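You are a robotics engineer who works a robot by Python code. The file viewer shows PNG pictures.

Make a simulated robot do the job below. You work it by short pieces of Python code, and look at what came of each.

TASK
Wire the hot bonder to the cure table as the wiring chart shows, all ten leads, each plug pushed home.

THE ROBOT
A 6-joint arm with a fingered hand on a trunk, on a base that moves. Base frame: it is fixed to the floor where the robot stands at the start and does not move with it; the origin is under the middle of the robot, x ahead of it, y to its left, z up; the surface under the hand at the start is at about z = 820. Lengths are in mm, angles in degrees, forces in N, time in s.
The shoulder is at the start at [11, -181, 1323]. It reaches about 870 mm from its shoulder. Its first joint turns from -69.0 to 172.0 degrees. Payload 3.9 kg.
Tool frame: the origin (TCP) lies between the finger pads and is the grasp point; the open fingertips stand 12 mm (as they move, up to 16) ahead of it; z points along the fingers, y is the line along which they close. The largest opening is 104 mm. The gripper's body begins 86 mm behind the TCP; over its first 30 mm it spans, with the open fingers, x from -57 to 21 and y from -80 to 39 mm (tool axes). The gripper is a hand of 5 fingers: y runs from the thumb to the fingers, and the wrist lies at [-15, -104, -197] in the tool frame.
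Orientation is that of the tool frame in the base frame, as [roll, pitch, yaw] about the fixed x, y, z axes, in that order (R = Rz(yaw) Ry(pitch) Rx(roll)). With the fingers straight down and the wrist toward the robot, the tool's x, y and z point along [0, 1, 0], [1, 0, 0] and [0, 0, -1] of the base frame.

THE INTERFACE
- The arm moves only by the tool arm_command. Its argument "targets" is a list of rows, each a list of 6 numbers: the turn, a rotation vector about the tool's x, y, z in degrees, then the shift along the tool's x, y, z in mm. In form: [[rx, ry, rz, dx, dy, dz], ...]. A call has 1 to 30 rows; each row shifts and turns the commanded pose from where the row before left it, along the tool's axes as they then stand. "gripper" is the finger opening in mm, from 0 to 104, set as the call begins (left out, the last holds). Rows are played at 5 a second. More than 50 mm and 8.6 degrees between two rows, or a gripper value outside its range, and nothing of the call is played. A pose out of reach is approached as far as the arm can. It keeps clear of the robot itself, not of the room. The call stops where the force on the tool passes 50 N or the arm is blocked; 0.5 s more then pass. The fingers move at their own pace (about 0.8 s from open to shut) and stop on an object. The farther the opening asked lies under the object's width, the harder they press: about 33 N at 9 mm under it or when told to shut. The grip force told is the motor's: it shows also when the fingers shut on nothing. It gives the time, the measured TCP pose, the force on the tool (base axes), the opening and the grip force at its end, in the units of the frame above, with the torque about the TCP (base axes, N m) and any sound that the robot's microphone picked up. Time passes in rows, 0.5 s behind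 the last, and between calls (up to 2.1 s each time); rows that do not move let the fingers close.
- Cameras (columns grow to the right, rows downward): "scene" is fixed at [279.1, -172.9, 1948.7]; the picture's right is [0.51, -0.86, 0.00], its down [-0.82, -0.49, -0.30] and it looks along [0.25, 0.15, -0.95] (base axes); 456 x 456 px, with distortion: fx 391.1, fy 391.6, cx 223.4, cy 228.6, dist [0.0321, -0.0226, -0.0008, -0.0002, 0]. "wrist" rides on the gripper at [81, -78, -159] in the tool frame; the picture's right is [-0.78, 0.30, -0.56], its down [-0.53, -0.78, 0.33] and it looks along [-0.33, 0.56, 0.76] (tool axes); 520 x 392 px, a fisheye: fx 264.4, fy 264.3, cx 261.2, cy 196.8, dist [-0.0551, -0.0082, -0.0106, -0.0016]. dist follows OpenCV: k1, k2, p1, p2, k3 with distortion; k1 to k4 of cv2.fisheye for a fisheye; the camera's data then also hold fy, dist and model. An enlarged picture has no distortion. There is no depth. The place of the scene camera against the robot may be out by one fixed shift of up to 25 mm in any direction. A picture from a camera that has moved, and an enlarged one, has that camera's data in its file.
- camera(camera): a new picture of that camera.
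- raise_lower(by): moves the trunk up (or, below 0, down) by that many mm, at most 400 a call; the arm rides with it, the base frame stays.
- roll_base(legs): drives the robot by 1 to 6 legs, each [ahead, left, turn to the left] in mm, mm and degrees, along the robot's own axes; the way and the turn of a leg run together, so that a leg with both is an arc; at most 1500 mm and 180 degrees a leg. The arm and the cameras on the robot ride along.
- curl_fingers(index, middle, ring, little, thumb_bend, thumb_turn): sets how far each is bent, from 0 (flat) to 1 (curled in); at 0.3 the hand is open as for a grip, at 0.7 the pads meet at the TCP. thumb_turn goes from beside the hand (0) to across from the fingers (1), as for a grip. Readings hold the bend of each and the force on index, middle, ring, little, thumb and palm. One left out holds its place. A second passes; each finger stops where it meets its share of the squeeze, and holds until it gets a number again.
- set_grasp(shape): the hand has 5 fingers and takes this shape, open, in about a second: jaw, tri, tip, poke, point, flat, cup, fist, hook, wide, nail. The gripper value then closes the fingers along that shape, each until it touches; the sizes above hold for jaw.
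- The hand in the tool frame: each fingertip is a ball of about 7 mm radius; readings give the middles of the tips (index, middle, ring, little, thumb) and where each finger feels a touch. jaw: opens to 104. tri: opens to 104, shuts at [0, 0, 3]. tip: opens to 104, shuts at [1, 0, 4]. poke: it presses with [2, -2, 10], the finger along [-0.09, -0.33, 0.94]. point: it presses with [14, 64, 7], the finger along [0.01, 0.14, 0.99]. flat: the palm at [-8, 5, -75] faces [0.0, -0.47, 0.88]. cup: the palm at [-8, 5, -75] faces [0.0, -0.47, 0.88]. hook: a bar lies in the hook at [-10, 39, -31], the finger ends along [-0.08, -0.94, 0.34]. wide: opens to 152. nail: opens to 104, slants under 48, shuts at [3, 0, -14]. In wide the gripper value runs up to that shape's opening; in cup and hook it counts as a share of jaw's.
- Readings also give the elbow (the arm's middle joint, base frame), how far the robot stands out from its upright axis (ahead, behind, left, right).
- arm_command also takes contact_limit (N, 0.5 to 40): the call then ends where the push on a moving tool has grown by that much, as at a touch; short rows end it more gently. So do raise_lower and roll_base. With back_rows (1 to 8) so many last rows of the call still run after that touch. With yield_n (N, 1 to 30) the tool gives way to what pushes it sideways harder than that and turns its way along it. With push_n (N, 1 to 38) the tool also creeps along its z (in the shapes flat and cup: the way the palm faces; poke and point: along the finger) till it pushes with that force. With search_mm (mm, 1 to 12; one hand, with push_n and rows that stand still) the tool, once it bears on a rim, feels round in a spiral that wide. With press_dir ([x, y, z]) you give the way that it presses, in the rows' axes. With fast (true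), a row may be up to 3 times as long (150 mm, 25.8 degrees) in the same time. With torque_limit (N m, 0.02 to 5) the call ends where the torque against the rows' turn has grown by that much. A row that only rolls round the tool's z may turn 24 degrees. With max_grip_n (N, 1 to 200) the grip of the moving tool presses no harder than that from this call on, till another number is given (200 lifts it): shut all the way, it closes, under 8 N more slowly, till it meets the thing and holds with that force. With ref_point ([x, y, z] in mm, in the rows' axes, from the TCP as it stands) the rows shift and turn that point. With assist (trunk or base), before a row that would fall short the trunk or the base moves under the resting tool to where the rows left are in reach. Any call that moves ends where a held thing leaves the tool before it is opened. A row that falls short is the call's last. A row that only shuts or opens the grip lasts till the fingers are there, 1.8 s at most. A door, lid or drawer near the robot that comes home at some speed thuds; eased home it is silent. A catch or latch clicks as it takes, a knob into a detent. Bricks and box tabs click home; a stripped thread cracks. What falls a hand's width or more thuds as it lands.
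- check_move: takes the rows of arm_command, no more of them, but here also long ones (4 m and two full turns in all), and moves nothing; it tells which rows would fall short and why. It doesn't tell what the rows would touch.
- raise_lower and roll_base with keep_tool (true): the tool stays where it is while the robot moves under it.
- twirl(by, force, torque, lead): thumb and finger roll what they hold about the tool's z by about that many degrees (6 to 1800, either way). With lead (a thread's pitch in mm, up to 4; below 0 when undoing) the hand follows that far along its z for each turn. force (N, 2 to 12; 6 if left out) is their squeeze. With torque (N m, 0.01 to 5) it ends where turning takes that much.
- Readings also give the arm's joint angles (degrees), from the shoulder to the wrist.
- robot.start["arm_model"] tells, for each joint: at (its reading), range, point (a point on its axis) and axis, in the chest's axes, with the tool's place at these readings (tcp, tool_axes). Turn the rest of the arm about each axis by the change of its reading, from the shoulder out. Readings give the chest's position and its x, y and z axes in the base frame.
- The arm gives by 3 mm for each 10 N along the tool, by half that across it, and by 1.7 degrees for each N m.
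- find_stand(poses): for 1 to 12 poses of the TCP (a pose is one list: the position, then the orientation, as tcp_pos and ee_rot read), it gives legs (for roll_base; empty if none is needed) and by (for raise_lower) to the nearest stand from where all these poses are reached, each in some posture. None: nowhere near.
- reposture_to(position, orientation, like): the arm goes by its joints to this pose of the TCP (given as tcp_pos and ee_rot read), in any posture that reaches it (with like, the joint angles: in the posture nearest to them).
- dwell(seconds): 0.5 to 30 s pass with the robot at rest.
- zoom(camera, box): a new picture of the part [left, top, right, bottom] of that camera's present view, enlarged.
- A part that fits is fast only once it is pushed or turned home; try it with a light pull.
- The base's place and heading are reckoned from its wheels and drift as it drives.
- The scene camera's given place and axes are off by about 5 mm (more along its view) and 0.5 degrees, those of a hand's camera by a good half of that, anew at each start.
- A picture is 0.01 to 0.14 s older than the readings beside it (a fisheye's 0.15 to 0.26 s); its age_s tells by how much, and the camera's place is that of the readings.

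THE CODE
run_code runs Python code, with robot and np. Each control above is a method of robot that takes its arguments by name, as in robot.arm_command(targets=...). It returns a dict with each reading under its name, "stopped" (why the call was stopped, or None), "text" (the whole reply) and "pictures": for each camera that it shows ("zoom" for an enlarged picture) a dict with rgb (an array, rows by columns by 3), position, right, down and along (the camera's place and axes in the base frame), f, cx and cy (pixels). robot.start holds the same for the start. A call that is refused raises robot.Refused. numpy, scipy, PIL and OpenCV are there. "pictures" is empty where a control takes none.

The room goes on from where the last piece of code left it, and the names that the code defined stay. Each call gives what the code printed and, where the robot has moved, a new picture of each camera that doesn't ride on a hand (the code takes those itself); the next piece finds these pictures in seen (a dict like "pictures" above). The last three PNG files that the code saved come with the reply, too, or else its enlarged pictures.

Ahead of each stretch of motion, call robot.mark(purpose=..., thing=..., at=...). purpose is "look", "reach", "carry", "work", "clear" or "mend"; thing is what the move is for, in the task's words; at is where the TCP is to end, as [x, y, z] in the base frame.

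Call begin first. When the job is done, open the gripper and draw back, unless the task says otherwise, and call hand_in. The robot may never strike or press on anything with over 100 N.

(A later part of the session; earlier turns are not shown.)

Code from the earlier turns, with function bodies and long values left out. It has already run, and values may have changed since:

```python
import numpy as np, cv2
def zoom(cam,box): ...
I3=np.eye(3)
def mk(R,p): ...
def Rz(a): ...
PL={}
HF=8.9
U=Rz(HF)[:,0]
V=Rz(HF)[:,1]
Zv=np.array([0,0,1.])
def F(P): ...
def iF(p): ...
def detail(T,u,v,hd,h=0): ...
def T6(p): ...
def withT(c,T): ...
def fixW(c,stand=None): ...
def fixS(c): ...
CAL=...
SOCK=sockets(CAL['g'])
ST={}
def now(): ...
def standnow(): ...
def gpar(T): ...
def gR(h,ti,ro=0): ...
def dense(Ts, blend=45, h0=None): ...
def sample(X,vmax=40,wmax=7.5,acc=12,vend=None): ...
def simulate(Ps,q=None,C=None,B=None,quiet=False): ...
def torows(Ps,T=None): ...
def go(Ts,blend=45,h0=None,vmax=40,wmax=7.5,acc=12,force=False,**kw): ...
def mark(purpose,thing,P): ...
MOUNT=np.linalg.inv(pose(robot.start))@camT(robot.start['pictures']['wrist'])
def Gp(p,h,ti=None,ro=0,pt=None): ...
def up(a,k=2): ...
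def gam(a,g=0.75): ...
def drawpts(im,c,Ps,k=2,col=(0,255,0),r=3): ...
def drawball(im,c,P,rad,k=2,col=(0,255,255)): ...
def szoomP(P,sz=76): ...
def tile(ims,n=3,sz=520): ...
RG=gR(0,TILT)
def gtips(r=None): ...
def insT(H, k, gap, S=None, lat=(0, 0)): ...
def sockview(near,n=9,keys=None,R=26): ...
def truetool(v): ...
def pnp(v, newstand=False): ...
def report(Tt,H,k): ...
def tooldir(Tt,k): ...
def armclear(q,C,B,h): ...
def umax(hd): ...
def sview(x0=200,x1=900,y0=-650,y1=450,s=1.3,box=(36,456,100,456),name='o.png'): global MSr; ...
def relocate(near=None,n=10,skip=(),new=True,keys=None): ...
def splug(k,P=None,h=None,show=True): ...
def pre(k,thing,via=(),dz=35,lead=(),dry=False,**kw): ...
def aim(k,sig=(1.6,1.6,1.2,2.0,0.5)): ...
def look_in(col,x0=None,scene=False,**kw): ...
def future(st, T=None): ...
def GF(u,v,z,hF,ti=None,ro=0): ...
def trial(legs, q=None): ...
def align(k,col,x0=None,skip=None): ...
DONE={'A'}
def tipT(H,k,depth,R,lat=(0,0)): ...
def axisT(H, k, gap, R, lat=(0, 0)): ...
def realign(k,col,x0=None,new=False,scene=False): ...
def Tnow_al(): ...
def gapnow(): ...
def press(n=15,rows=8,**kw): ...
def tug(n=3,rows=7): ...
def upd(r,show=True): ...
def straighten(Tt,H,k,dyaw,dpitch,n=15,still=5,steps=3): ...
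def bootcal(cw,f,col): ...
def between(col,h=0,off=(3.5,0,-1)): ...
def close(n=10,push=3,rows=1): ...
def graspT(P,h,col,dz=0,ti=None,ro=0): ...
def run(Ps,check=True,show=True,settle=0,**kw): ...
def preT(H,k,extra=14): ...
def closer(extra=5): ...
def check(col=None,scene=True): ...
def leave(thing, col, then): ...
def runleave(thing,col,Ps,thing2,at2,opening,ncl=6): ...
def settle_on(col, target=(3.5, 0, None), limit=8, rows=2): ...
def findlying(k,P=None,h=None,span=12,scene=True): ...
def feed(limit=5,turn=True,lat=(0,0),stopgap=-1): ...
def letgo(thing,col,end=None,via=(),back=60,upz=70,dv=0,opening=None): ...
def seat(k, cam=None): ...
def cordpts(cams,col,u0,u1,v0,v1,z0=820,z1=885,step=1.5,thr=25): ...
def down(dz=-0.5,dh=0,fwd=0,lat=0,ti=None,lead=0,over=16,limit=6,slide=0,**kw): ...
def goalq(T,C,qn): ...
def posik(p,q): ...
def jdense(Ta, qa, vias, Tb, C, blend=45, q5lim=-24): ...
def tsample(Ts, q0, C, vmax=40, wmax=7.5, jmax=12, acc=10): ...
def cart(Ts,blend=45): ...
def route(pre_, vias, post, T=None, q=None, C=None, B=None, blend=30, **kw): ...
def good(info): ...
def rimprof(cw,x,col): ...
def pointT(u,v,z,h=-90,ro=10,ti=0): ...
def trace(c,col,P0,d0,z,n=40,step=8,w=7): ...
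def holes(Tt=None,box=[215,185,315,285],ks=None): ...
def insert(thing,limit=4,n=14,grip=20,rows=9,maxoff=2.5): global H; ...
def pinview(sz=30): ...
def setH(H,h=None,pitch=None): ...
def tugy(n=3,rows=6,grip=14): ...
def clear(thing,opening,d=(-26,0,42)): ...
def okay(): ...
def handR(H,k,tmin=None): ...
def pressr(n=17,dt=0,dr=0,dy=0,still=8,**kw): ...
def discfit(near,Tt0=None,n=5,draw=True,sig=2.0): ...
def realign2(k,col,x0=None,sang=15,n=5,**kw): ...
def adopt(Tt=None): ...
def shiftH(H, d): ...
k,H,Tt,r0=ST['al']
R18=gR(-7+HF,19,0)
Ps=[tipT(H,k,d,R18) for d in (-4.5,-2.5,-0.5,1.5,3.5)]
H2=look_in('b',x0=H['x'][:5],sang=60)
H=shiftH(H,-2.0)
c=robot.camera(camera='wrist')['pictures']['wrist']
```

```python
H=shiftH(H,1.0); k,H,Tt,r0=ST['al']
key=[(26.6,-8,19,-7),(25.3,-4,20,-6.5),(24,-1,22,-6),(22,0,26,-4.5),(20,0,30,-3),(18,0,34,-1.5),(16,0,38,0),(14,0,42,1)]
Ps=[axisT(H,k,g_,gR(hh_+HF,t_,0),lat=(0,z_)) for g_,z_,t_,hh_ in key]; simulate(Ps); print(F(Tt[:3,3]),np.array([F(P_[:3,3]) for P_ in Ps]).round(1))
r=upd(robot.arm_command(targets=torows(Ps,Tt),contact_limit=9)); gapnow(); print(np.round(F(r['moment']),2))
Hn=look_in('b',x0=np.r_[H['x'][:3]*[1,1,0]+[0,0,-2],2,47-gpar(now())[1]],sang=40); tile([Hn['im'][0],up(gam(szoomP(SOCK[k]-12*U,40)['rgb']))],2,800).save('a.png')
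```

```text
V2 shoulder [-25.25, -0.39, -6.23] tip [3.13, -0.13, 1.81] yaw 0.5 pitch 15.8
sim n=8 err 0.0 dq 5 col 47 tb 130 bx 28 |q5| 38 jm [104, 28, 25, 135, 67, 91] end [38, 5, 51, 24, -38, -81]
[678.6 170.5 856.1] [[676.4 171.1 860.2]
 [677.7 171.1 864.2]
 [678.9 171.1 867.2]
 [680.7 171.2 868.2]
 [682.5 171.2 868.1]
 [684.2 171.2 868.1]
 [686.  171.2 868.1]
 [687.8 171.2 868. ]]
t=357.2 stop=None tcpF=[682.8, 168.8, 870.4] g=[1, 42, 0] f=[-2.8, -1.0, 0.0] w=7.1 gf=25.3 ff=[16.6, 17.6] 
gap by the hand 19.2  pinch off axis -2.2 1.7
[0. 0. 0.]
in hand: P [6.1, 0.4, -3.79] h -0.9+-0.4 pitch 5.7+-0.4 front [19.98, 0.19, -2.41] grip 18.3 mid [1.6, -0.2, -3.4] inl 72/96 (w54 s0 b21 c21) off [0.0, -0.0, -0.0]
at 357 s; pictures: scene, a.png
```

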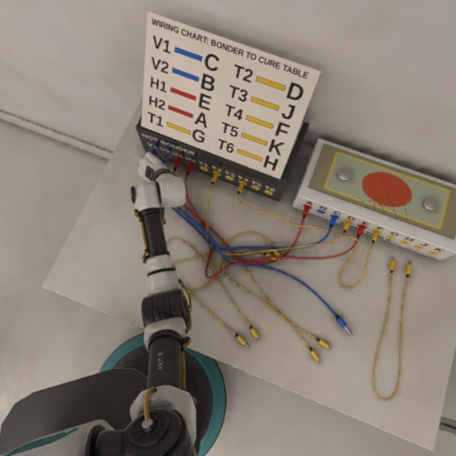

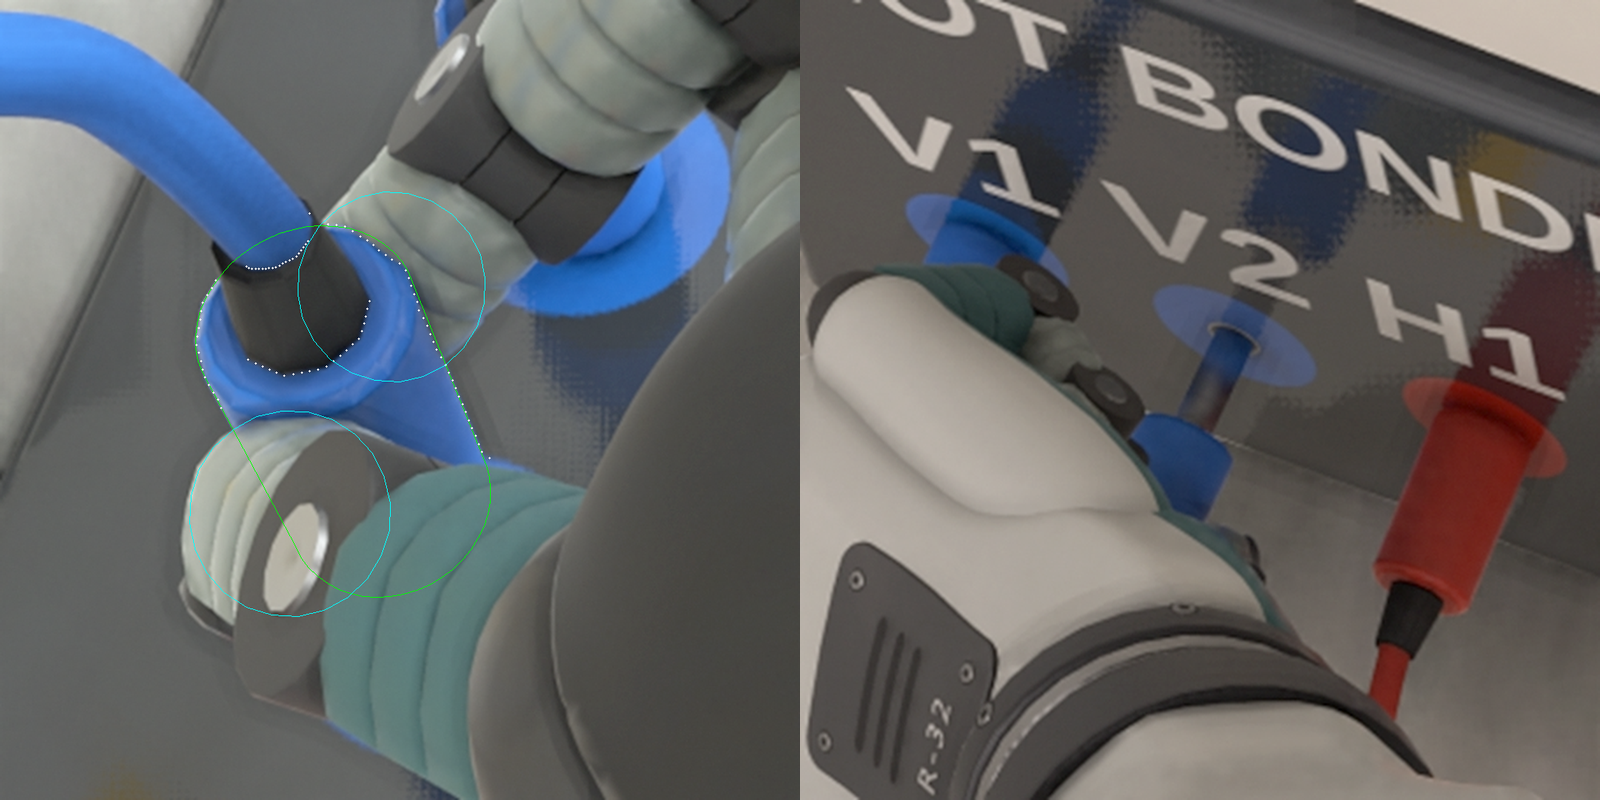

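```python
H=realign2('V2','b',x0=Hn['x'][:5],sang=15); k,H,Tt,r0=ST['al']; g0=gapnow()
R=gR(1.5+HF,45,0); Ps=[axisT(H,k,g_,Tt[:3,:3] if i==0 else R) for i,g_ in enumerate(np.arange(g0-2,7,-3.))]; simulate(Ps)
r=upd(robot.arm_command(targets=torows(Ps,Tt),contact_limit=9,max_grip_n=33)); gapnow(); print(np.round(F(r['moment']),2)); pinview(34).save('a.png')
```

```text
discfit [('V2', 5), ('V1', 33), ('H1', 53), ('H2', 52)] inl 139 143 x [-0.63, -0.95, 1.25, 0.03, -0.17, -0.16] tcp shift [0.07, 1.2, -1.57]
in hand: P [6.12, 0.41, -3.8] h -0.9+-0.4 pitch 5.7+-0.4 front [20.0, 0.2, -2.42] grip 18.4 mid [1.6, -0.2, -3.4] inl 71/96 (w54 s0 b21 c21) off [0.0, 0.0, -0.0]
V2 shoulder [-19.78, -1.37, 0.07] tip [9.71, -1.34, 0.61] yaw 0.1 pitch 1.0
gap by the hand 19.8  pinch off axis -1.4 -0.3
sim n=4 err 0.0 dq 3 col 41 tb 125 bx 50 |q5| 35 jm [102, 28, 48, 139, 76, 88] end [38, 5, 50, 25, -35, -84]
t=358.6 stop=stopped in row 4: the force on the tool changed by as much as was asked; th tcpF=[689.6, 169.3, 869.2] g=[1, 45, 0] f=[2.6, -1.9, -0.6] w=5.7 gf=32.8 ff=[29.5, 31.2] 
gap by the hand 12.9  pinch off axis -0.9 -1.4
[0. 0. 0.]
at 359 s; pictures: scene, a.png
```

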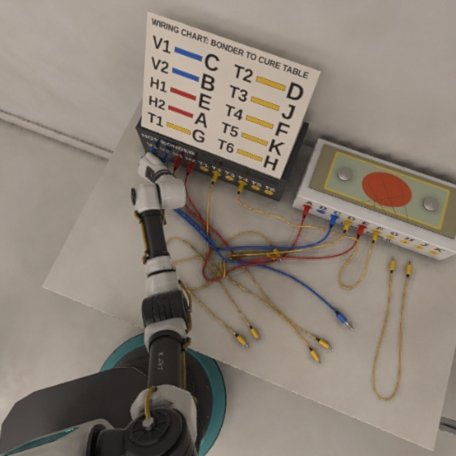

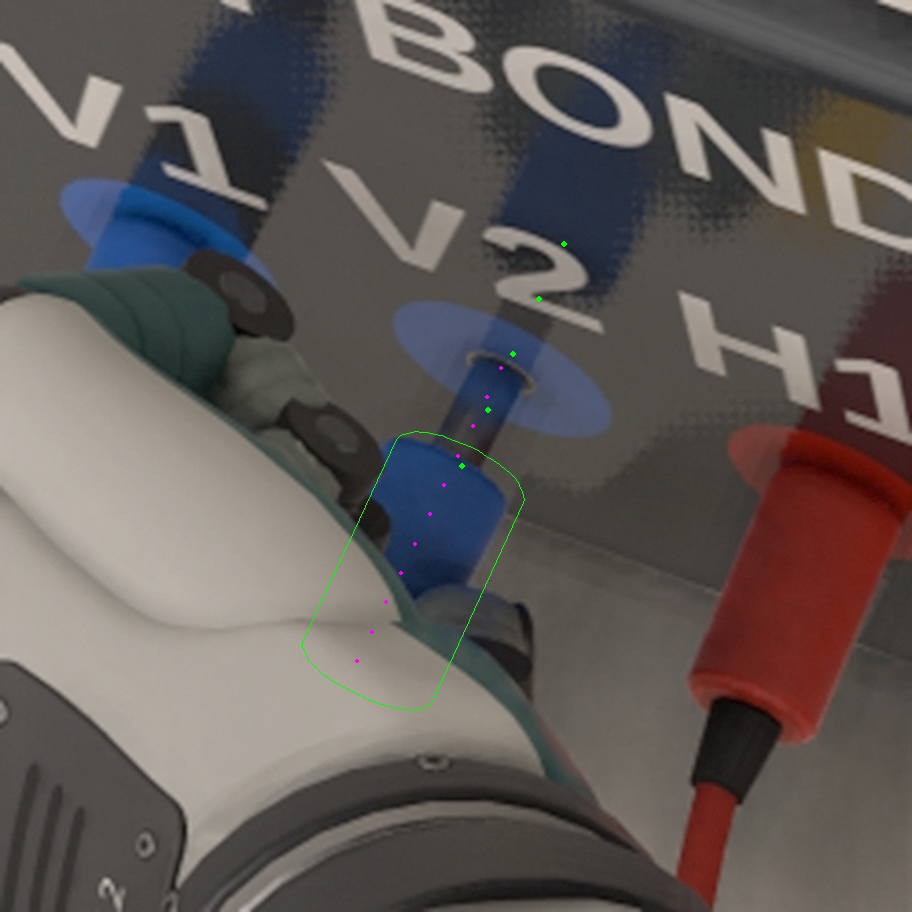

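```python
r=pressr(16,1,0,0.5,9); pinview(34).save('a.png')
```

```text
t=361.4 stop=None tcpF=[693.6, 168.5, 869.6] g=[2, 46, 0] f=[-15.4, -3.1, 1.8] w=6.7 gf=33.3 ff=[31.0, 34.6] [('mean force', [-14.9, -3.6, 2.3])]
gap by the hand 8.8  pinch off axis -1.7 -1.0
moment [0.03, 0.08, 0.03] [[1.1, 10.1, 1.3], None, None, None, [1.2, -5.2, 2.1]]
at 361 s; pictures: scene, a.png
```

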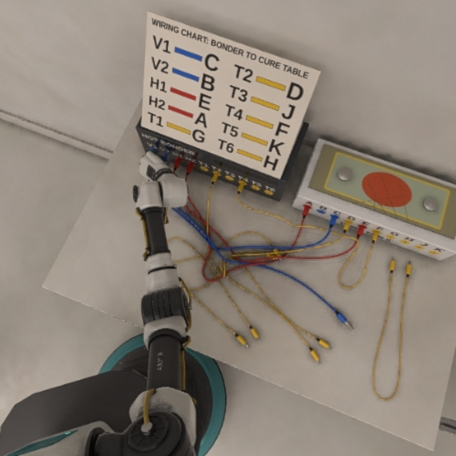

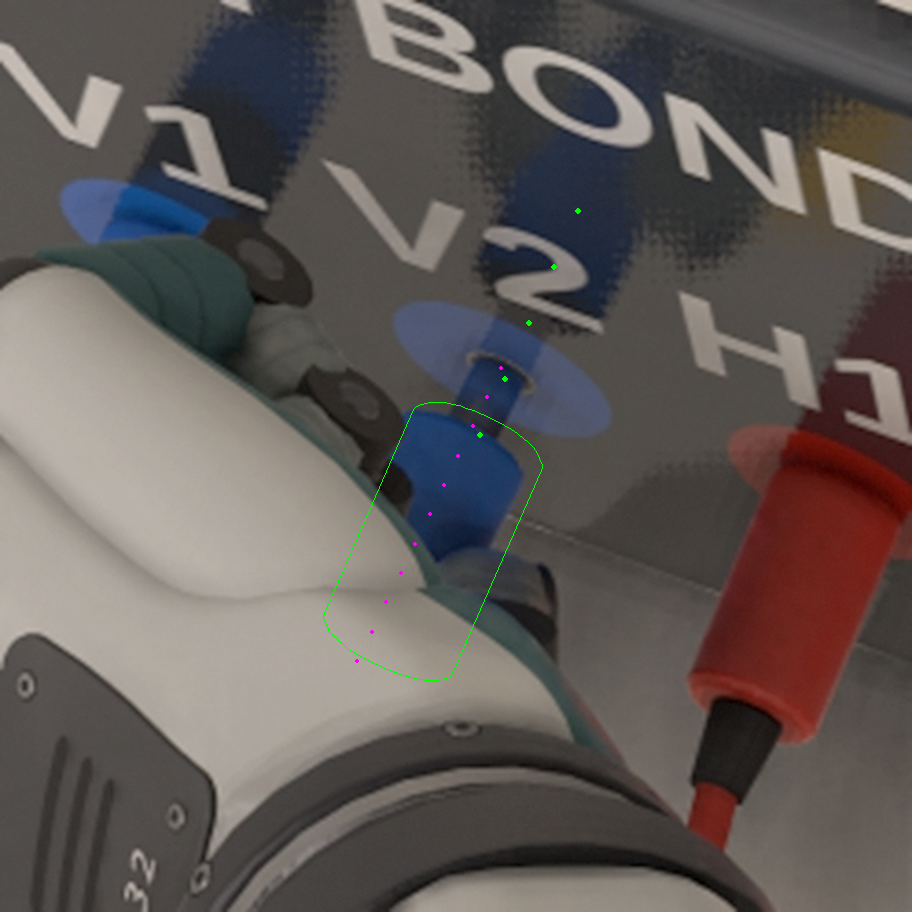

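```python
def pressl(n=16,dv=0,dz=0,dy=0,still=7,**kw):
    k,H,_,_=ST['al']; Tn=Tnow_al(); gt=gtips(); piv=(Tn@mk(RG.T,np.zeros(3))@np.r_[(gt[0]+gt[4])/2,1])[:3]
    Ps=[mk(I3,piv+s*(dv*V+dz*Zv))@mk(Rz(dy*s),np.zeros(3))@mk(I3,-piv)@Tn for s in (0.5,1)]
    r=upd(robot.arm_command(targets=torows(Ps,Tn)+[[0]*6]*still,push_n=n,press_dir=tooldir(Ps[-1],k),**kw)); gapnow(); print('moment',np.round(F(r['moment']),2).tolist(),r.get('touch')); return r
r=pressl(17,-1.8,1.0,0.5,7); pinview(34).save('a.png')
```

```text
t=363.5 stop=None tcpF=[704.7, 167.3, 869.4] g=[2, 46, 0] f=[-14.0, -4.1, 0.5] w=6.8 gf=33.0 ff=[30.0, 33.9] [('mean force', [-11.0, -3.1, 0.1]), ('heard', 'snap')]
gap by the hand -2.4  pinch off axis -2.9 -1.2
moment [-0.03, 0.01, -0.09] [[3.1, 9.9, 3.8], None, None, None, [0.0, -4.1, 1.4]]
at 363 s; pictures: scene, a.png
```

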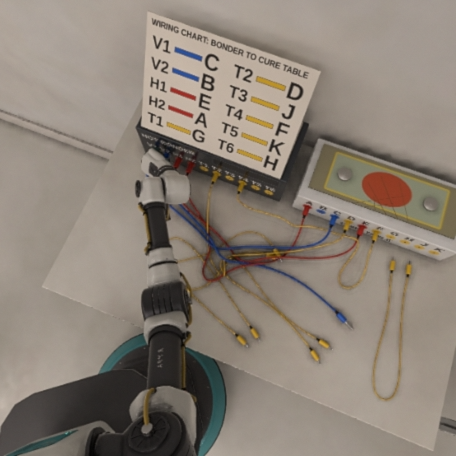

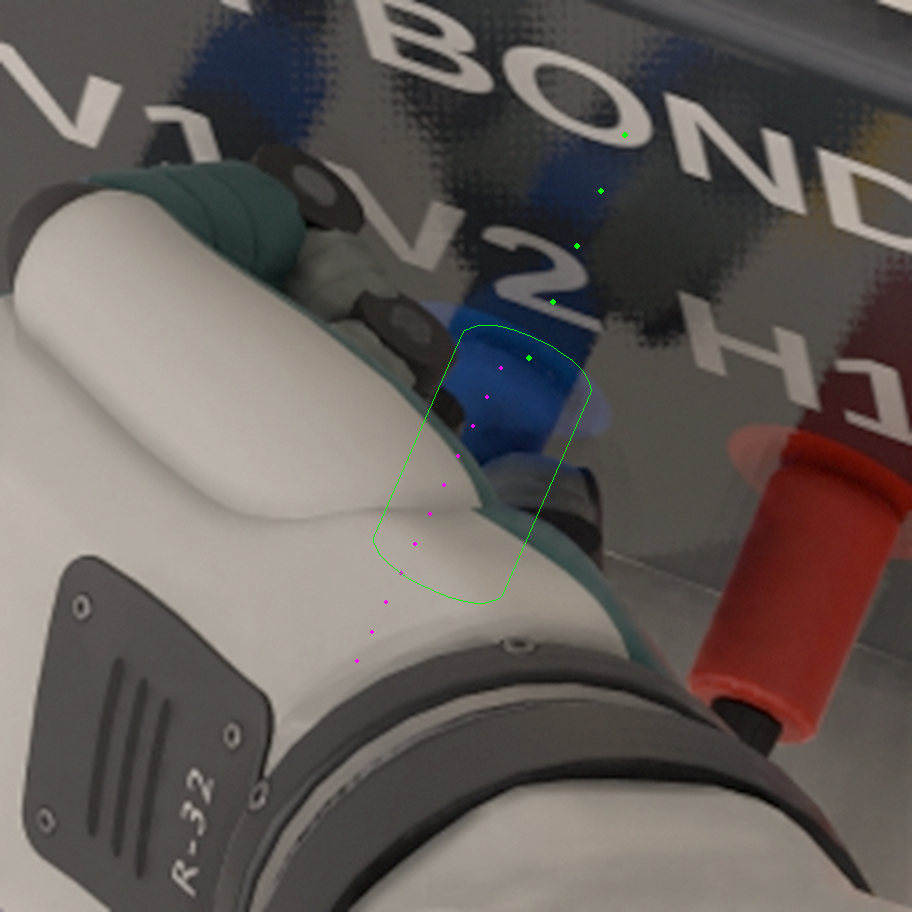

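```python
tug(3,6); sview(); cs=zoom('scene',[170,200,310,340]); up(gam(cs['rgb']),2).save('a.png')
```

```text
t=364.9 stop=None tcpF=[702.4, 166.5, 868.7] g=[2, 46, 0] f=[6.8, 0.1, -3.7] w=6.6 gf=33.2 ff=[28.7, 28.2] [('mean force', [2.5, -0.6, -3.1])]
gap by the hand -0.1  pinch off axis -3.7 -1.9
at 365 s; pictures: scene, o.png, a.png
```

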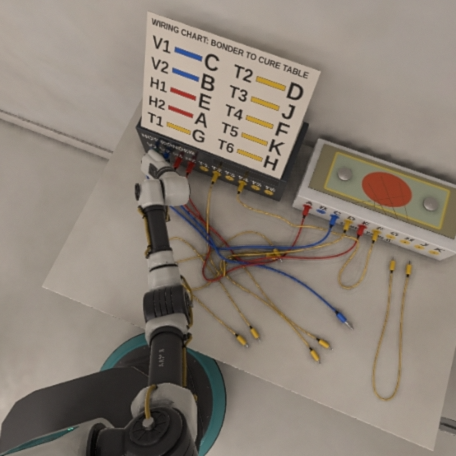

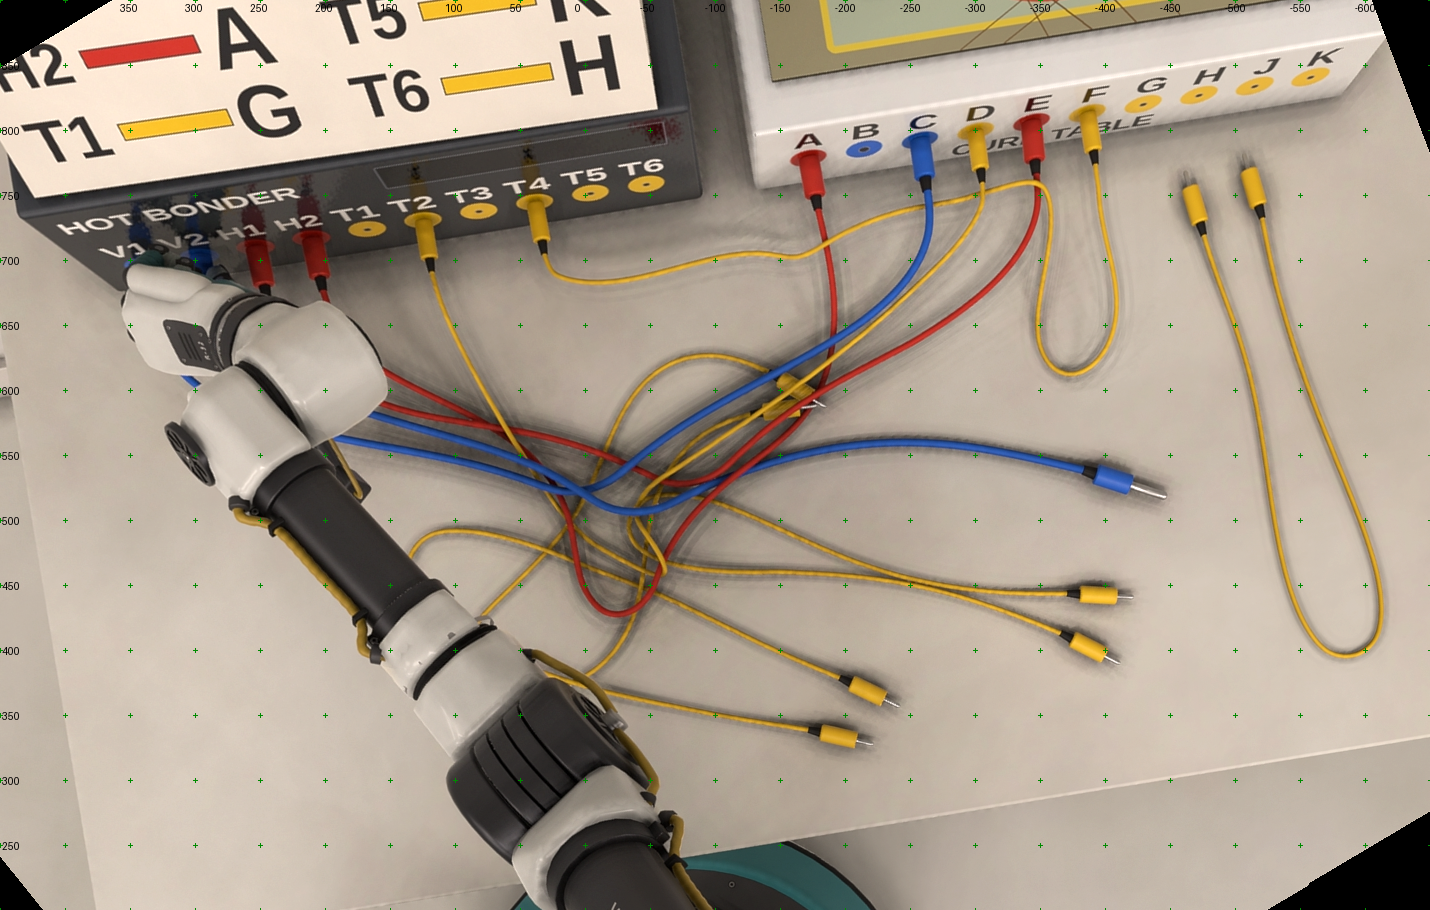

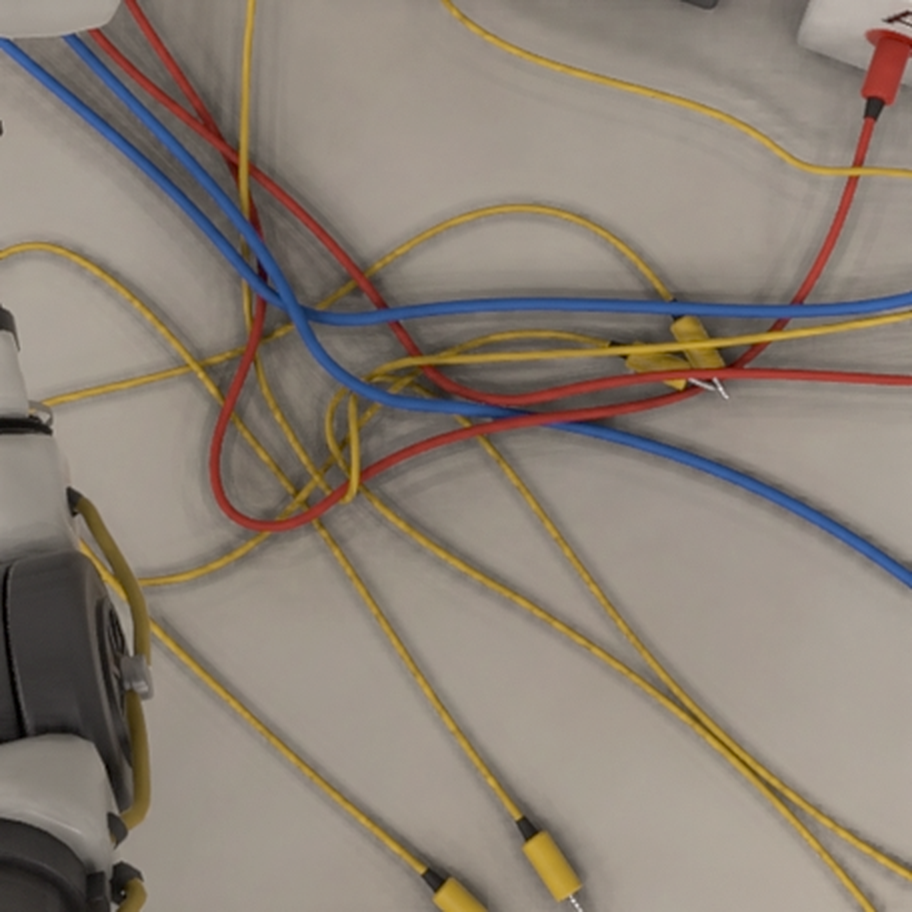

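```python
DONE.add('V2'); im=splug('b2b',iF([463,-482,828]),-113+HF); P,h=PL['b2b']
for st in [standnow(),(-27,-80,36),(-27,-120,36)]:
    print(np.round(st),detail(graspT(P,h,'b',0,51),*st),'|',detail(graspT(P,h,'b',40,50),*st),'|',detail(GF(520,-470,895,-80,50),*st))
T=now(); Te=GF(605,-150,925,-50,46)
Ps=[T,T]+sample(dense([T,mk(T[:3,:3],T[:3,3]-10*U+22*Zv),GF(665,155,915,0,46),GF(630,20,930,-20,46),Te],blend=25),vmax=42,acc=8); info=simulate(Ps)
if good(info):
    mark('clear','blue plug in socket V2',Te[:3,3]); run(Ps,gripper=26,settle=2)
    Tt=relocate(skip=DONE,new=False,near=SOCK['T6']); [seat(k_) for k_ in ('V1','V2','H1','H2','T2')]
    c=robot.camera(camera='wrist')['pictures']['wrist']; up(gam(c['rgb']),2).save('a.png')
```

```text
b2b F [ 462.  -483.   828.2] hF -116.8 inl 105 120 moved 46.3
[-31. -36.  38.] m 6 q [-25, 43, 82, -11, -85, 59] col 157 tb 27 bx 210 | m 25 q [-34, 53, 92, 0, -90, 65] col 184 tb 72 bx 212 | m -50 q [-66, 90, 99, -7, -64, 100] col 250 tb 126 bx 170
[-27 -80  36] m 4 q [-17, 36, 83, -19, -90, 53] col 128 tb 24 bx 210 | m 19 q [-22, 43, 93, -12, -96, 55] col 153 tb 67 bx 212 | m 18 q [-48, 64, 102, -14, -67, 63] col 211 tb 95 bx 210
[ -27 -120   36] m 4 q [-13, 30, 83, -25, -93, 50] col 109 tb 22 bx 210 | m 16 q [-16, 36, 92, -19, -99, 50] col 127 tb 65 bx 212 | m 30 q [-36, 51, 103, -19, -71, 48] col 181 tb 89 bx 210
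sim n=16 err 0.0 dq 10 col 11 tb 111 bx 45 |q5| 34 jm [62, 28, 42, 137, 56, 86] end [-4, 26, 102, -19, -59, -3]
t=371.4 stop=None tcpF=[608.4, -150.3, 928.8] g=[-49, 46, 0] f=[-1.0, -0.8, -1.0] w=26.8 gf=0.0 ff=[0.0, 0.1] [('mean force', [-0.1, -0.1, -0.0])]
pnp e [0.47, -0.53, -0.01, 0.08, 0.03, 0.03] drift change [0.02, 0.07, 0.01] worst 0.4 n 5
T6:(-1.1,-0.7) r13.6 n90; T5:(-1.1,-0.7) r13.6 n90; T3:(-1.0,-0.7) r13.6 n90; B:(-1.6,-0.4) r13.6 n79; T1:(-1.0,-0.6) r13.6 n90; 
pnp e [0.45, -0.41, -0.01, 0.07, 0.03, 0.03] drift change [0.02, 0.05, 0.01] worst 0.4 n 5
V1 gap 0.7 side -0.7 72 74 | V2 gap 0.3 side -0.5 71 71 | H1 gap 1.0 side -1.0 71 79 | H2 gap 1.7 side -0.9 74 79 | T2 gap 0.6 side 0.0 72 85 |
at 371 s; pictures: scene, a.png
```

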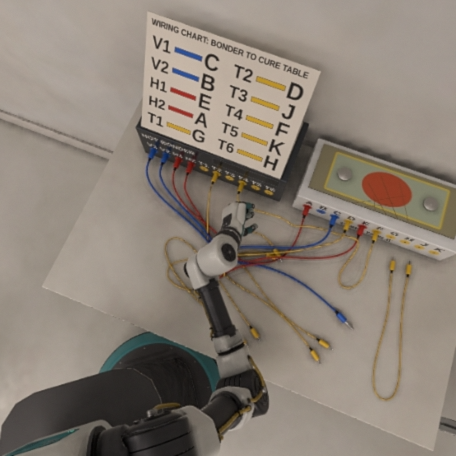

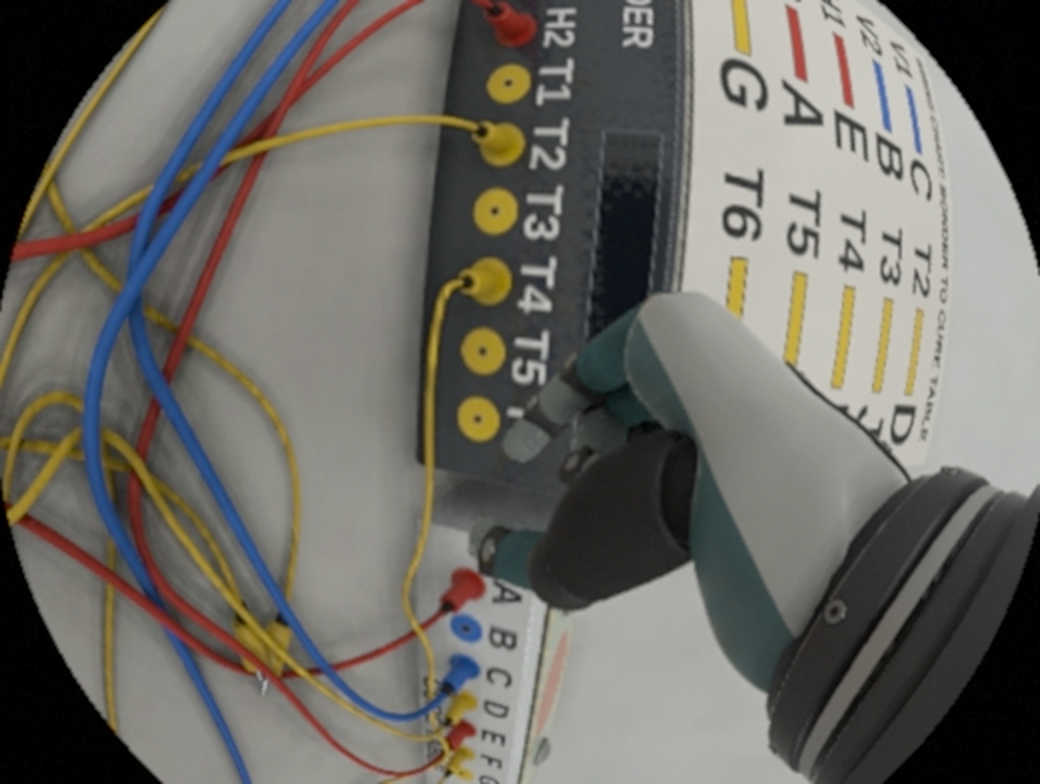

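```python
cr=zoom('wrist',[30,210,200,380]); cw=withT(cr,Tt@MOUNT@T6(CAL['X'])); csr=zoom('scene',[220,215,300,295]); cS=fixS(csr)
def clusters(col,cams,vs,u0=480,u1=680):
    g=cordpts(cams,col,u0,u1,min(vs)-2,max(vs)+2,818,875,step=1.0)
    from scipy.cluster.hierarchy import fclusterdata
    for v in vs:
        s=g[abs(g[:,1]-v)<0.6]
        if len(s)>1:
            lab=fclusterdata(s,1.8,criterion='distance'); print(col,v,[(s[lab==i].mean(0)[[0,2]].round().astype(int).tolist(),int((lab==i).sum())) for i in set(lab) if (lab==i).sum()>3])
for col in 'bry': clusters(col,[cw,cS],range(-290,-150,20))
tile([up(gam(cr['rgb']),2),up(gam(csr['rgb']),2)],2,850).save('a.png')
```

```text
b -290 [([519, 826], 85), ([597, 847], 274)]
b -270 [([590, 840], 191), ([519, 827], 96)]
b -250 [([517, 828], 114), ([584, 835], 158)]
b -230 [([515, 830], 130), ([578, 833], 149)]
b -210 [([571, 832], 141), ([509, 838], 110)]
b -190 [([564, 831], 137)]
b -170 [([556, 832], 146), ([502, 836], 199)]
r -290 [([630, 845], 308), ([568, 838], 169)]
r -270 [([560, 839], 219)]
r -250 [([550, 843], 215), ([543, 824], 55)]
r -230 [([529, 827], 90), ([540, 844], 260)]
r -210 [([517, 832], 131), ([529, 836], 165), ([520, 864], 19)]
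r -190 [([507, 869], 39), ([517, 834], 177), ([505, 833], 115)]
r -170 [([506, 847], 219), ([491, 834], 102)]
y -290 [([588, 838], 183)]
y -270 [([576, 841], 218), ([659, 855], 27)]
y -250 [([664, 852], 24), ([549, 828], 43), ([558, 830], 95), ([568, 836], 490)]
y -230 [([666, 858], 17), ([552, 842], 579), ([589, 824], 24)]
y -210 [([664, 863], 19), ([546, 845], 352), ([600, 823], 23)]
y -190 [([606, 822], 29), ([487, 823], 38), ([535, 845], 201), ([550, 826], 60)]
y -170 [([606, 822], 25), ([498, 821], 9), ([526, 845], 218), ([540, 831], 100)]
at 371 s; pictures: a.png
```

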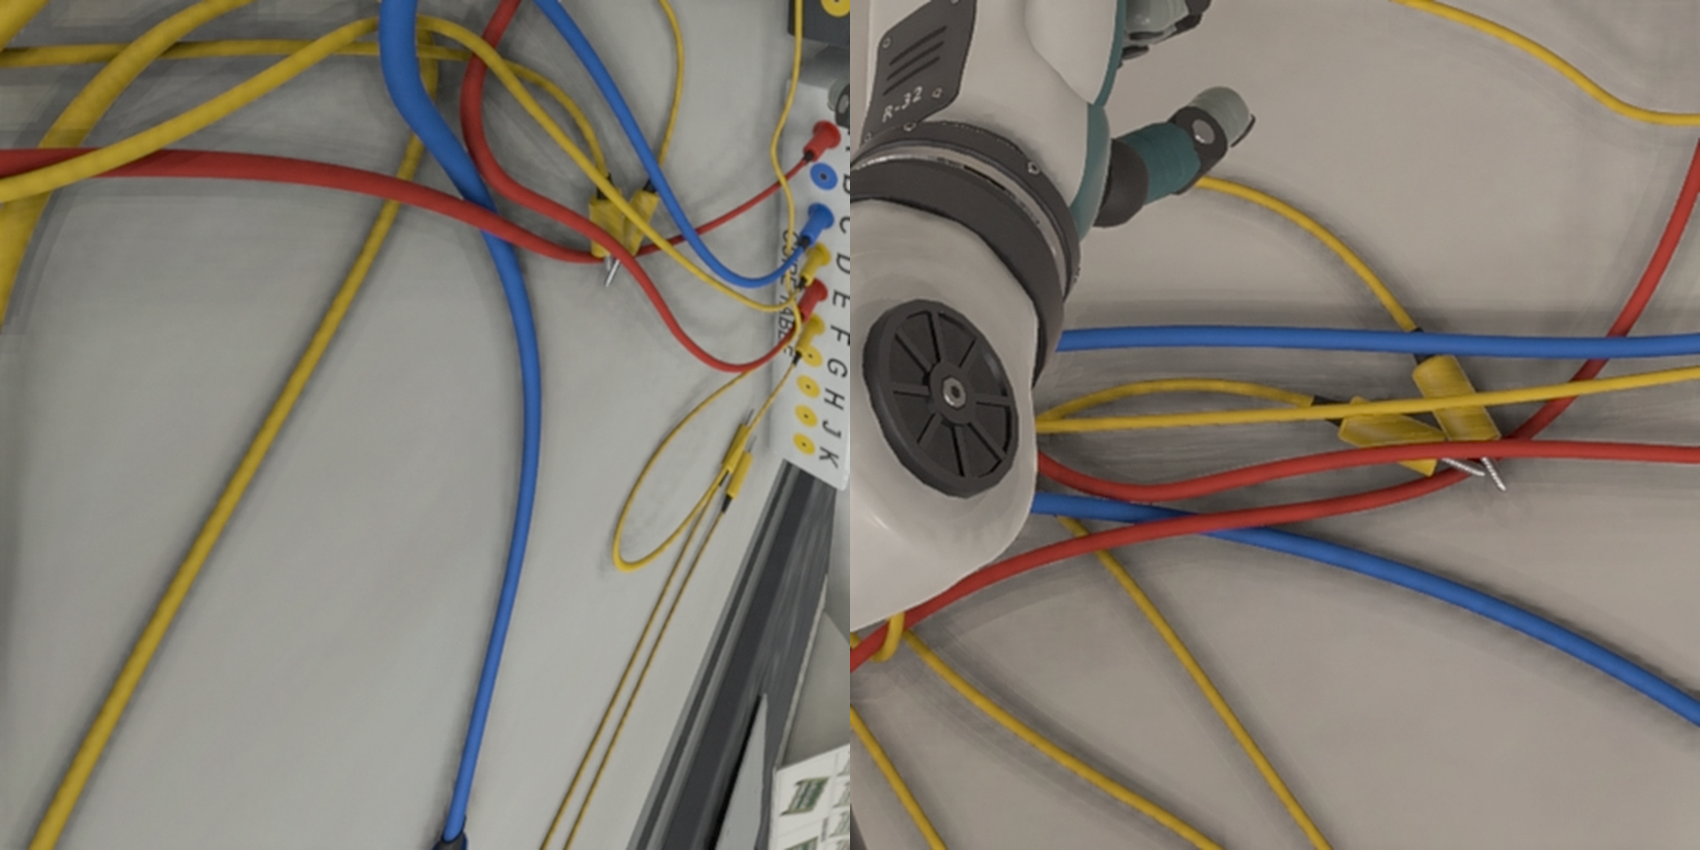

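```python
tr=trace(cw,'y',(594,-222),55,822.2,n=9,step=7,w=5); print(tr.round(1))
cr2=zoom('wrist',[60,130,200,270]); cw2=withT(cr2,Tt@MOUNT@T6(CAL['X'])); tr2=trace(cw2,'y',(606,-180),95,822.2,n=12,step=7,w=5); print(tr2.round(1))
st=standnow()
for h_ in (-120,-105,-95):
    print(h_,detail(GF(598,-212,833,h_,45),*st),'|',detail(GF(612,-115,833,h_,45),*st),'|',detail(GF(608,-165,829,h_,50),*st))
print(detail(GF(706,45,869,1,46),*st),detail(GF(557,-232,829,-103,51),*st))
```

```text
[[ 595.9 -223.3  822.2]
 [ 598.7 -216.7  822.2]
 [ 601.1 -210.2  822.2]
 [ 603.3 -203.5  822.2]
 [ 604.9 -196.6  822.2]
 [ 606.1 -189.7  822.2]
 [ 606.8 -182.7  822.2]
 [ 606.7 -175.6  822.2]
 [ 606.  -168.6  822.2]]
[[ 607.2 -179.9  822.2]
 [ 606.9 -172.9  822.2]
 [ 605.9 -165.9  822.2]
 [ 604.  -159.1  822.2]
 [ 601.5 -152.4  822.2]
 [ 598.2 -146.1  822.2]
 [ 594.5 -140.2  822.2]
 [ 590.2 -134.6  822.2]
 [ 585.4 -129.3  822.2]
 [ 580.4 -124.4  822.2]
 [ 575.1 -119.8  822.2]
 [ 569.5 -115.5  822.2]]
-120 m 13 q [28, 16, 41, -40, -86, 51] col 64 tb 40 bx 73 | m -50 q [52, 8, 2, -50, -78, 67] col 112 tb 50 bx 60 | m -50 q [50, 11, 2, -51, -77, 64] col 110 tb 35 bx 57
-105 m 11 q [18, 16, 57, -41, -80, 41] col 56 tb 38 bx 93 | m 12 q [32, 8, 39, -50, -79, 47] col 37 tb 39 bx 79 | m 3 q [28, 11, 40, -50, -79, 45] col 41 tb 22 bx 81
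-95 m 11 q [11, 17, 66, -40, -74, 35] col 58 tb 37 bx 105 | m 11 q [24, 8, 50, -50, -74, 39] col 23 tb 38 bx 91 | m 3 q [20, 11, 52, -51, -74, 37] col 35 tb 20 bx 94
m 18 q [24, 19, 68, 39, -40, -86] col 73 tb 122 bx 41 m 1 q [10, 16, 65, -45, -83, 39] col 50 tb 18 bx 134
at 371 s; pictures: 1635_zoom.png
```

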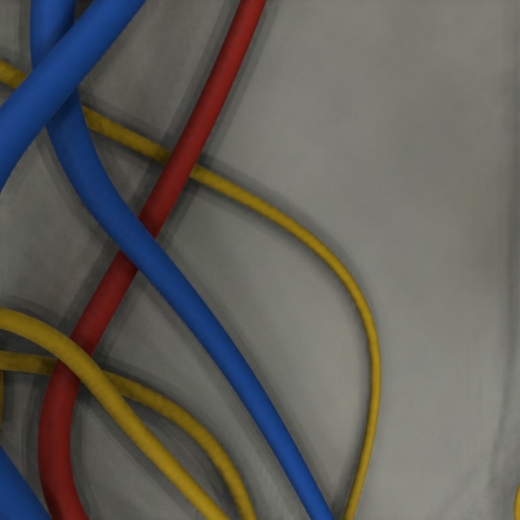

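```python
IX=np.array([2.0,6.4,5.1]); Pc=iF([603.6,-202.5,822.1]); hc=-104+HF
Tc=Gp(Pc+8.8*Zv,hc,45,pt=IX); Tm=mk(Tc[:3,:3],Tc[:3,3]+9*Zv)
mark('reach','cord of the covered yellow plug',Tc[:3,3])
go([mk(Tc[:3,:3],Tc[:3,3]+50*Zv+10*V),Tm],settle=2,gripper=0,max_grip_n=5,blend=25)
c=zoom('wrist',[205,175,315,285]); cw=fixW(c)
Ttd=discfit(SOCK['B'],n=4); cwd=withT(c,Ttd@MOUNT@T6(CAL['X']))
tr=trace(cwd,'y',(606,-168),-85,822.1,n=9,step=6,w=6); print(tr.round(1))
tp=np.array(ST['r']['fingertips'])[[0,4]]@Ttd[:3,:3].T+Ttd[:3,3]; print(F(tp).round(1))
im=up(gam(c['rgb']),2); drawpts(im,cwd,iF(tr),2); [drawball(im,cwd,t_,7,2) for t_ in tp]; im.save('a.png')
```

```text
sim n=12 err 0.0 dq 5 col 50 tb 49 bx 94 |q5| 60 jm [62, 38, 42, 122, 29, 133] end [19, 15, 60, -42, -81, 39]
t=374.6 stop=None tcpF=[596.8, -200.3, 843.4] g=[-104, 45, 0] f=[-0.5, 1.0, -0.2] w=0.0 gf=5.2 ff=[0.0, 0.0] [('mean force', [-0.1, -0.0, -0.1])]
discfit [('A', 25)] inl 25 25 x [-0.19, 0.45, 0.17, -0.02, -0.01, 0.01] tcp shift [-0.47, -0.29, -0.19]
[[ 606.6 -167.9  822.1]
 [ 607.4 -173.9  822.1]
 [ 607.7 -179.9  822.1]
 [ 607.4 -186.   822.1]
 [ 606.5 -192.   822.1]
 [ 605.5 -197.9  822.1]
 [ 604.1 -203.7  822.1]
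 [ 602.5 -209.5  822.1]
 [ 600.6 -215.2  822.1]]
[[ 600.8 -201.7  837.9]
 [ 590.5 -200.3  841.5]]
at 375 s; pictures: scene, a.png
```

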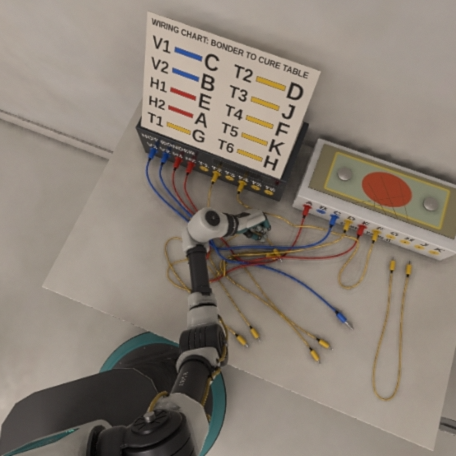

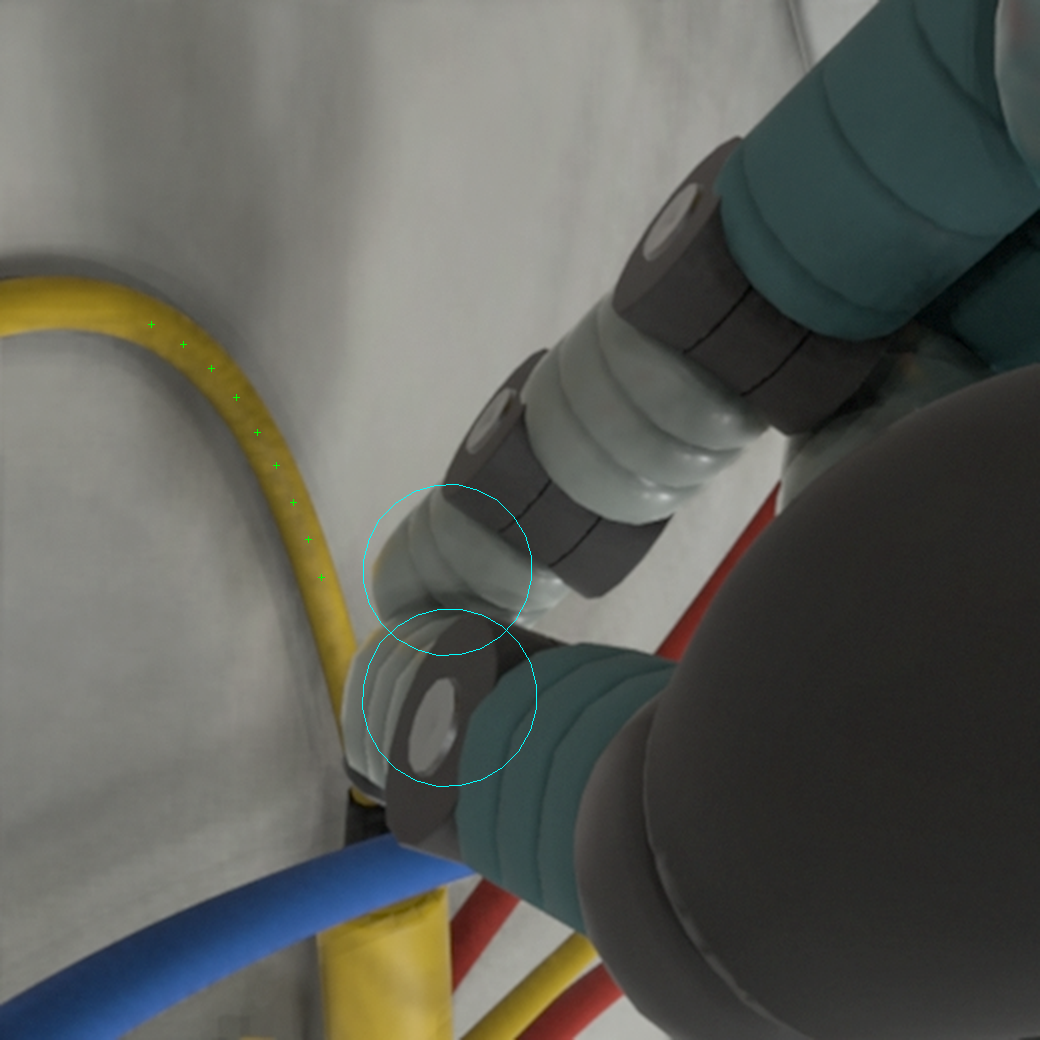

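```python
Tn=now(); Ps=[mk(Tn[:3,:3],Tn[:3,3]+du*U-dz*Zv) for du,dz in ((2.5,1.5),(3.8,4),(3.8,6.5),(3.8,8.5))]
upd(robot.arm_command(targets=torows(Ps),contact_limit=3)); print(ST['r'].get('touch'),ST['r']['fingertips'][0],ST['r']['fingertips'][4])
c=zoom('wrist',[205,175,315,285]); im1=up(gam(c['rgb']),1)
Tn=now(); tp=np.array(ST['r']['fingertips'])[[0,4]]@Tn[:3,:3].T+Tn[:3,3]; print(F(tp).round(1))
if ST['r']['finger forces'][0]>0.8 and F(tp[0])[2]>828.8:
    mark('work','draw the covered yellow plug out by its cord',Tn[:3,3]+78*V+14*U)
    Ps=sample(dense([Tn,mk(Tn[:3,:3],Tn[:3,3]+30*V+7*U),mk(Rz(6)@Tn[:3,:3],Tn[:3,3]+78*V+13*U)]),vmax=10,acc=4); simulate(Ps)
    upd(robot.arm_command(targets=torows(Ps),push_n=3.5,press_dir=[float(x) for x in Tn[:3,:3].T@(-Zv)]))
c=zoom('wrist',[180,160,340,320]); csr=zoom('scene',[220,205,300,285]); tile([im1,up(gam(c['rgb']),1),up(gam(csr['rgb']),2)],3,620).save('a.png')
```

```text
t=375.8 stop=None tcpF=[602.1, -198.1, 835.3] g=[-104, 45, 0] f=[0.6, -0.2, 0.8] w=0.0 gf=4.9 ff=[0.0, 0.0] 
None [2.8, 4.1, 3.9] [-0.5, -6.3, 2.2]
[[ 605.8 -199.9  830.5]
 [ 595.5 -198.5  834.1]]
at 376 s; pictures: scene, a.png
```

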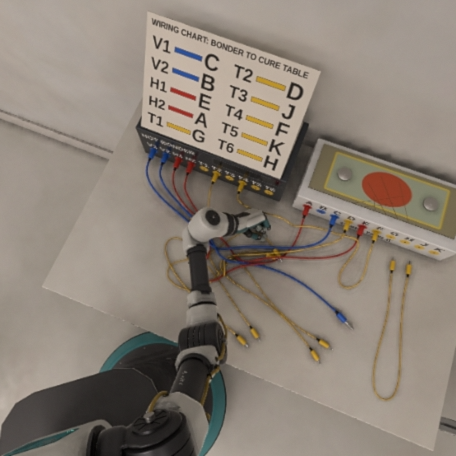

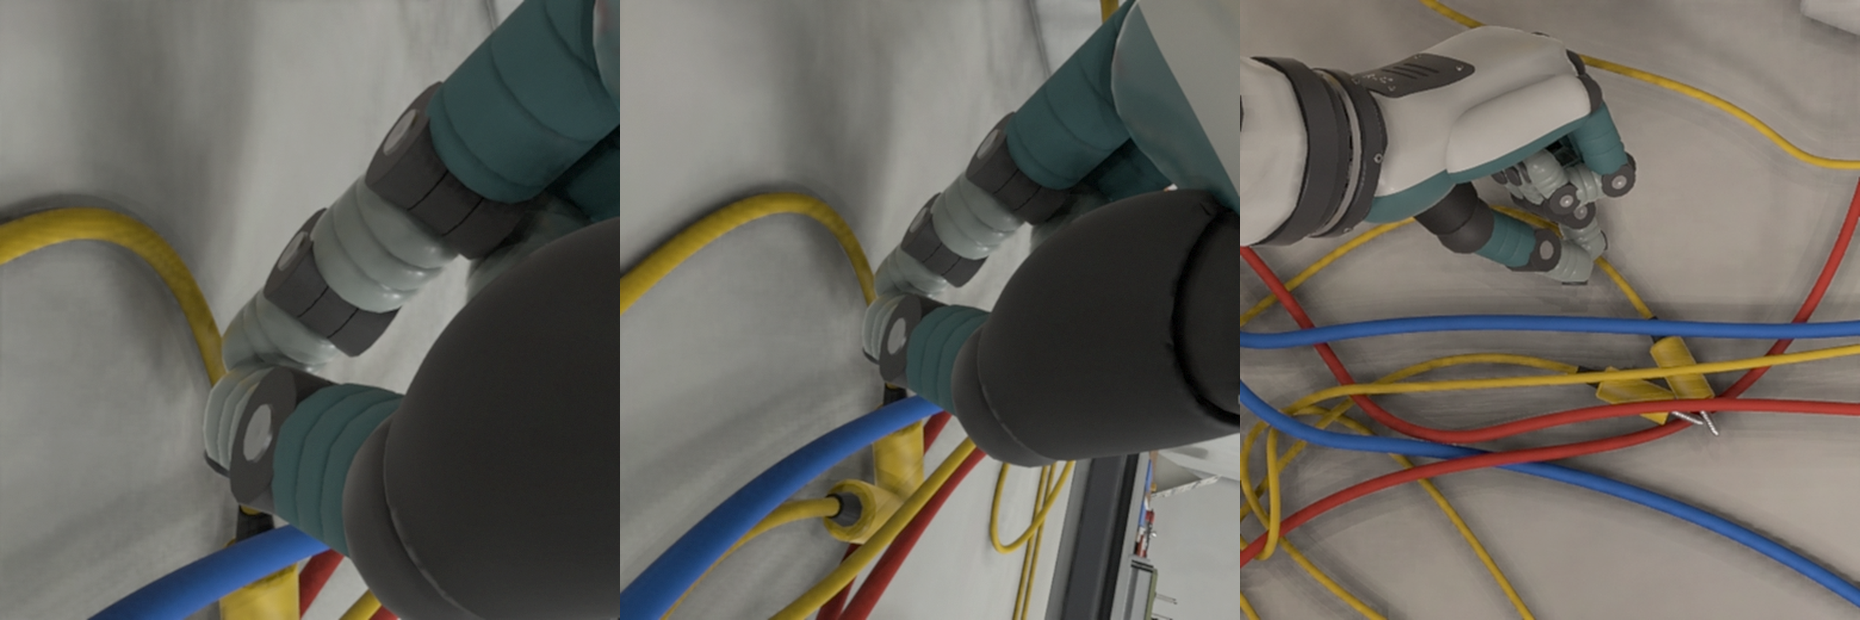

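```python
Tn=now(); mark('work','draw the covered yellow plug out by its cord',Tn[:3,3]+78*V+14*U)
Ps=[Tn]*3+sample(dense([Tn,mk(Tn[:3,:3],Tn[:3,3]+30*V+6*U),mk(Rz(6)@Tn[:3,:3],Tn[:3,3]+78*V+12*U)]),vmax=10,acc=4); simulate(Ps)
upd(robot.arm_command(targets=torows(Ps),push_n=3.5,press_dir=[float(x) for x in Tn[:3,:3].T@(-Zv)])); print(ST['r'].get('touch'))
c=zoom('wrist',[180,160,340,320]); csr=zoom('scene',[220,205,300,285]); tile([up(gam(c['rgb']),2),up(gam(csr['rgb']),2)],2,800).save('a.png')
```

```text
sim n=13 err 0.0 dq 2 col 27 tb 41 bx 84 |q5| 75 jm [86, 31, 45, 114, 35, 131] end [27, 8, 47, -50, -75, 40]
t=378.8 stop=None tcpF=[613.5, -120.5, 833.1] g=[-98, 45, 0] f=[0.9, -2.1, 3.4] w=0.0 gf=5.0 ff=[0.0, 0.0] 
None
at 379 s; pictures: scene, a.png
```

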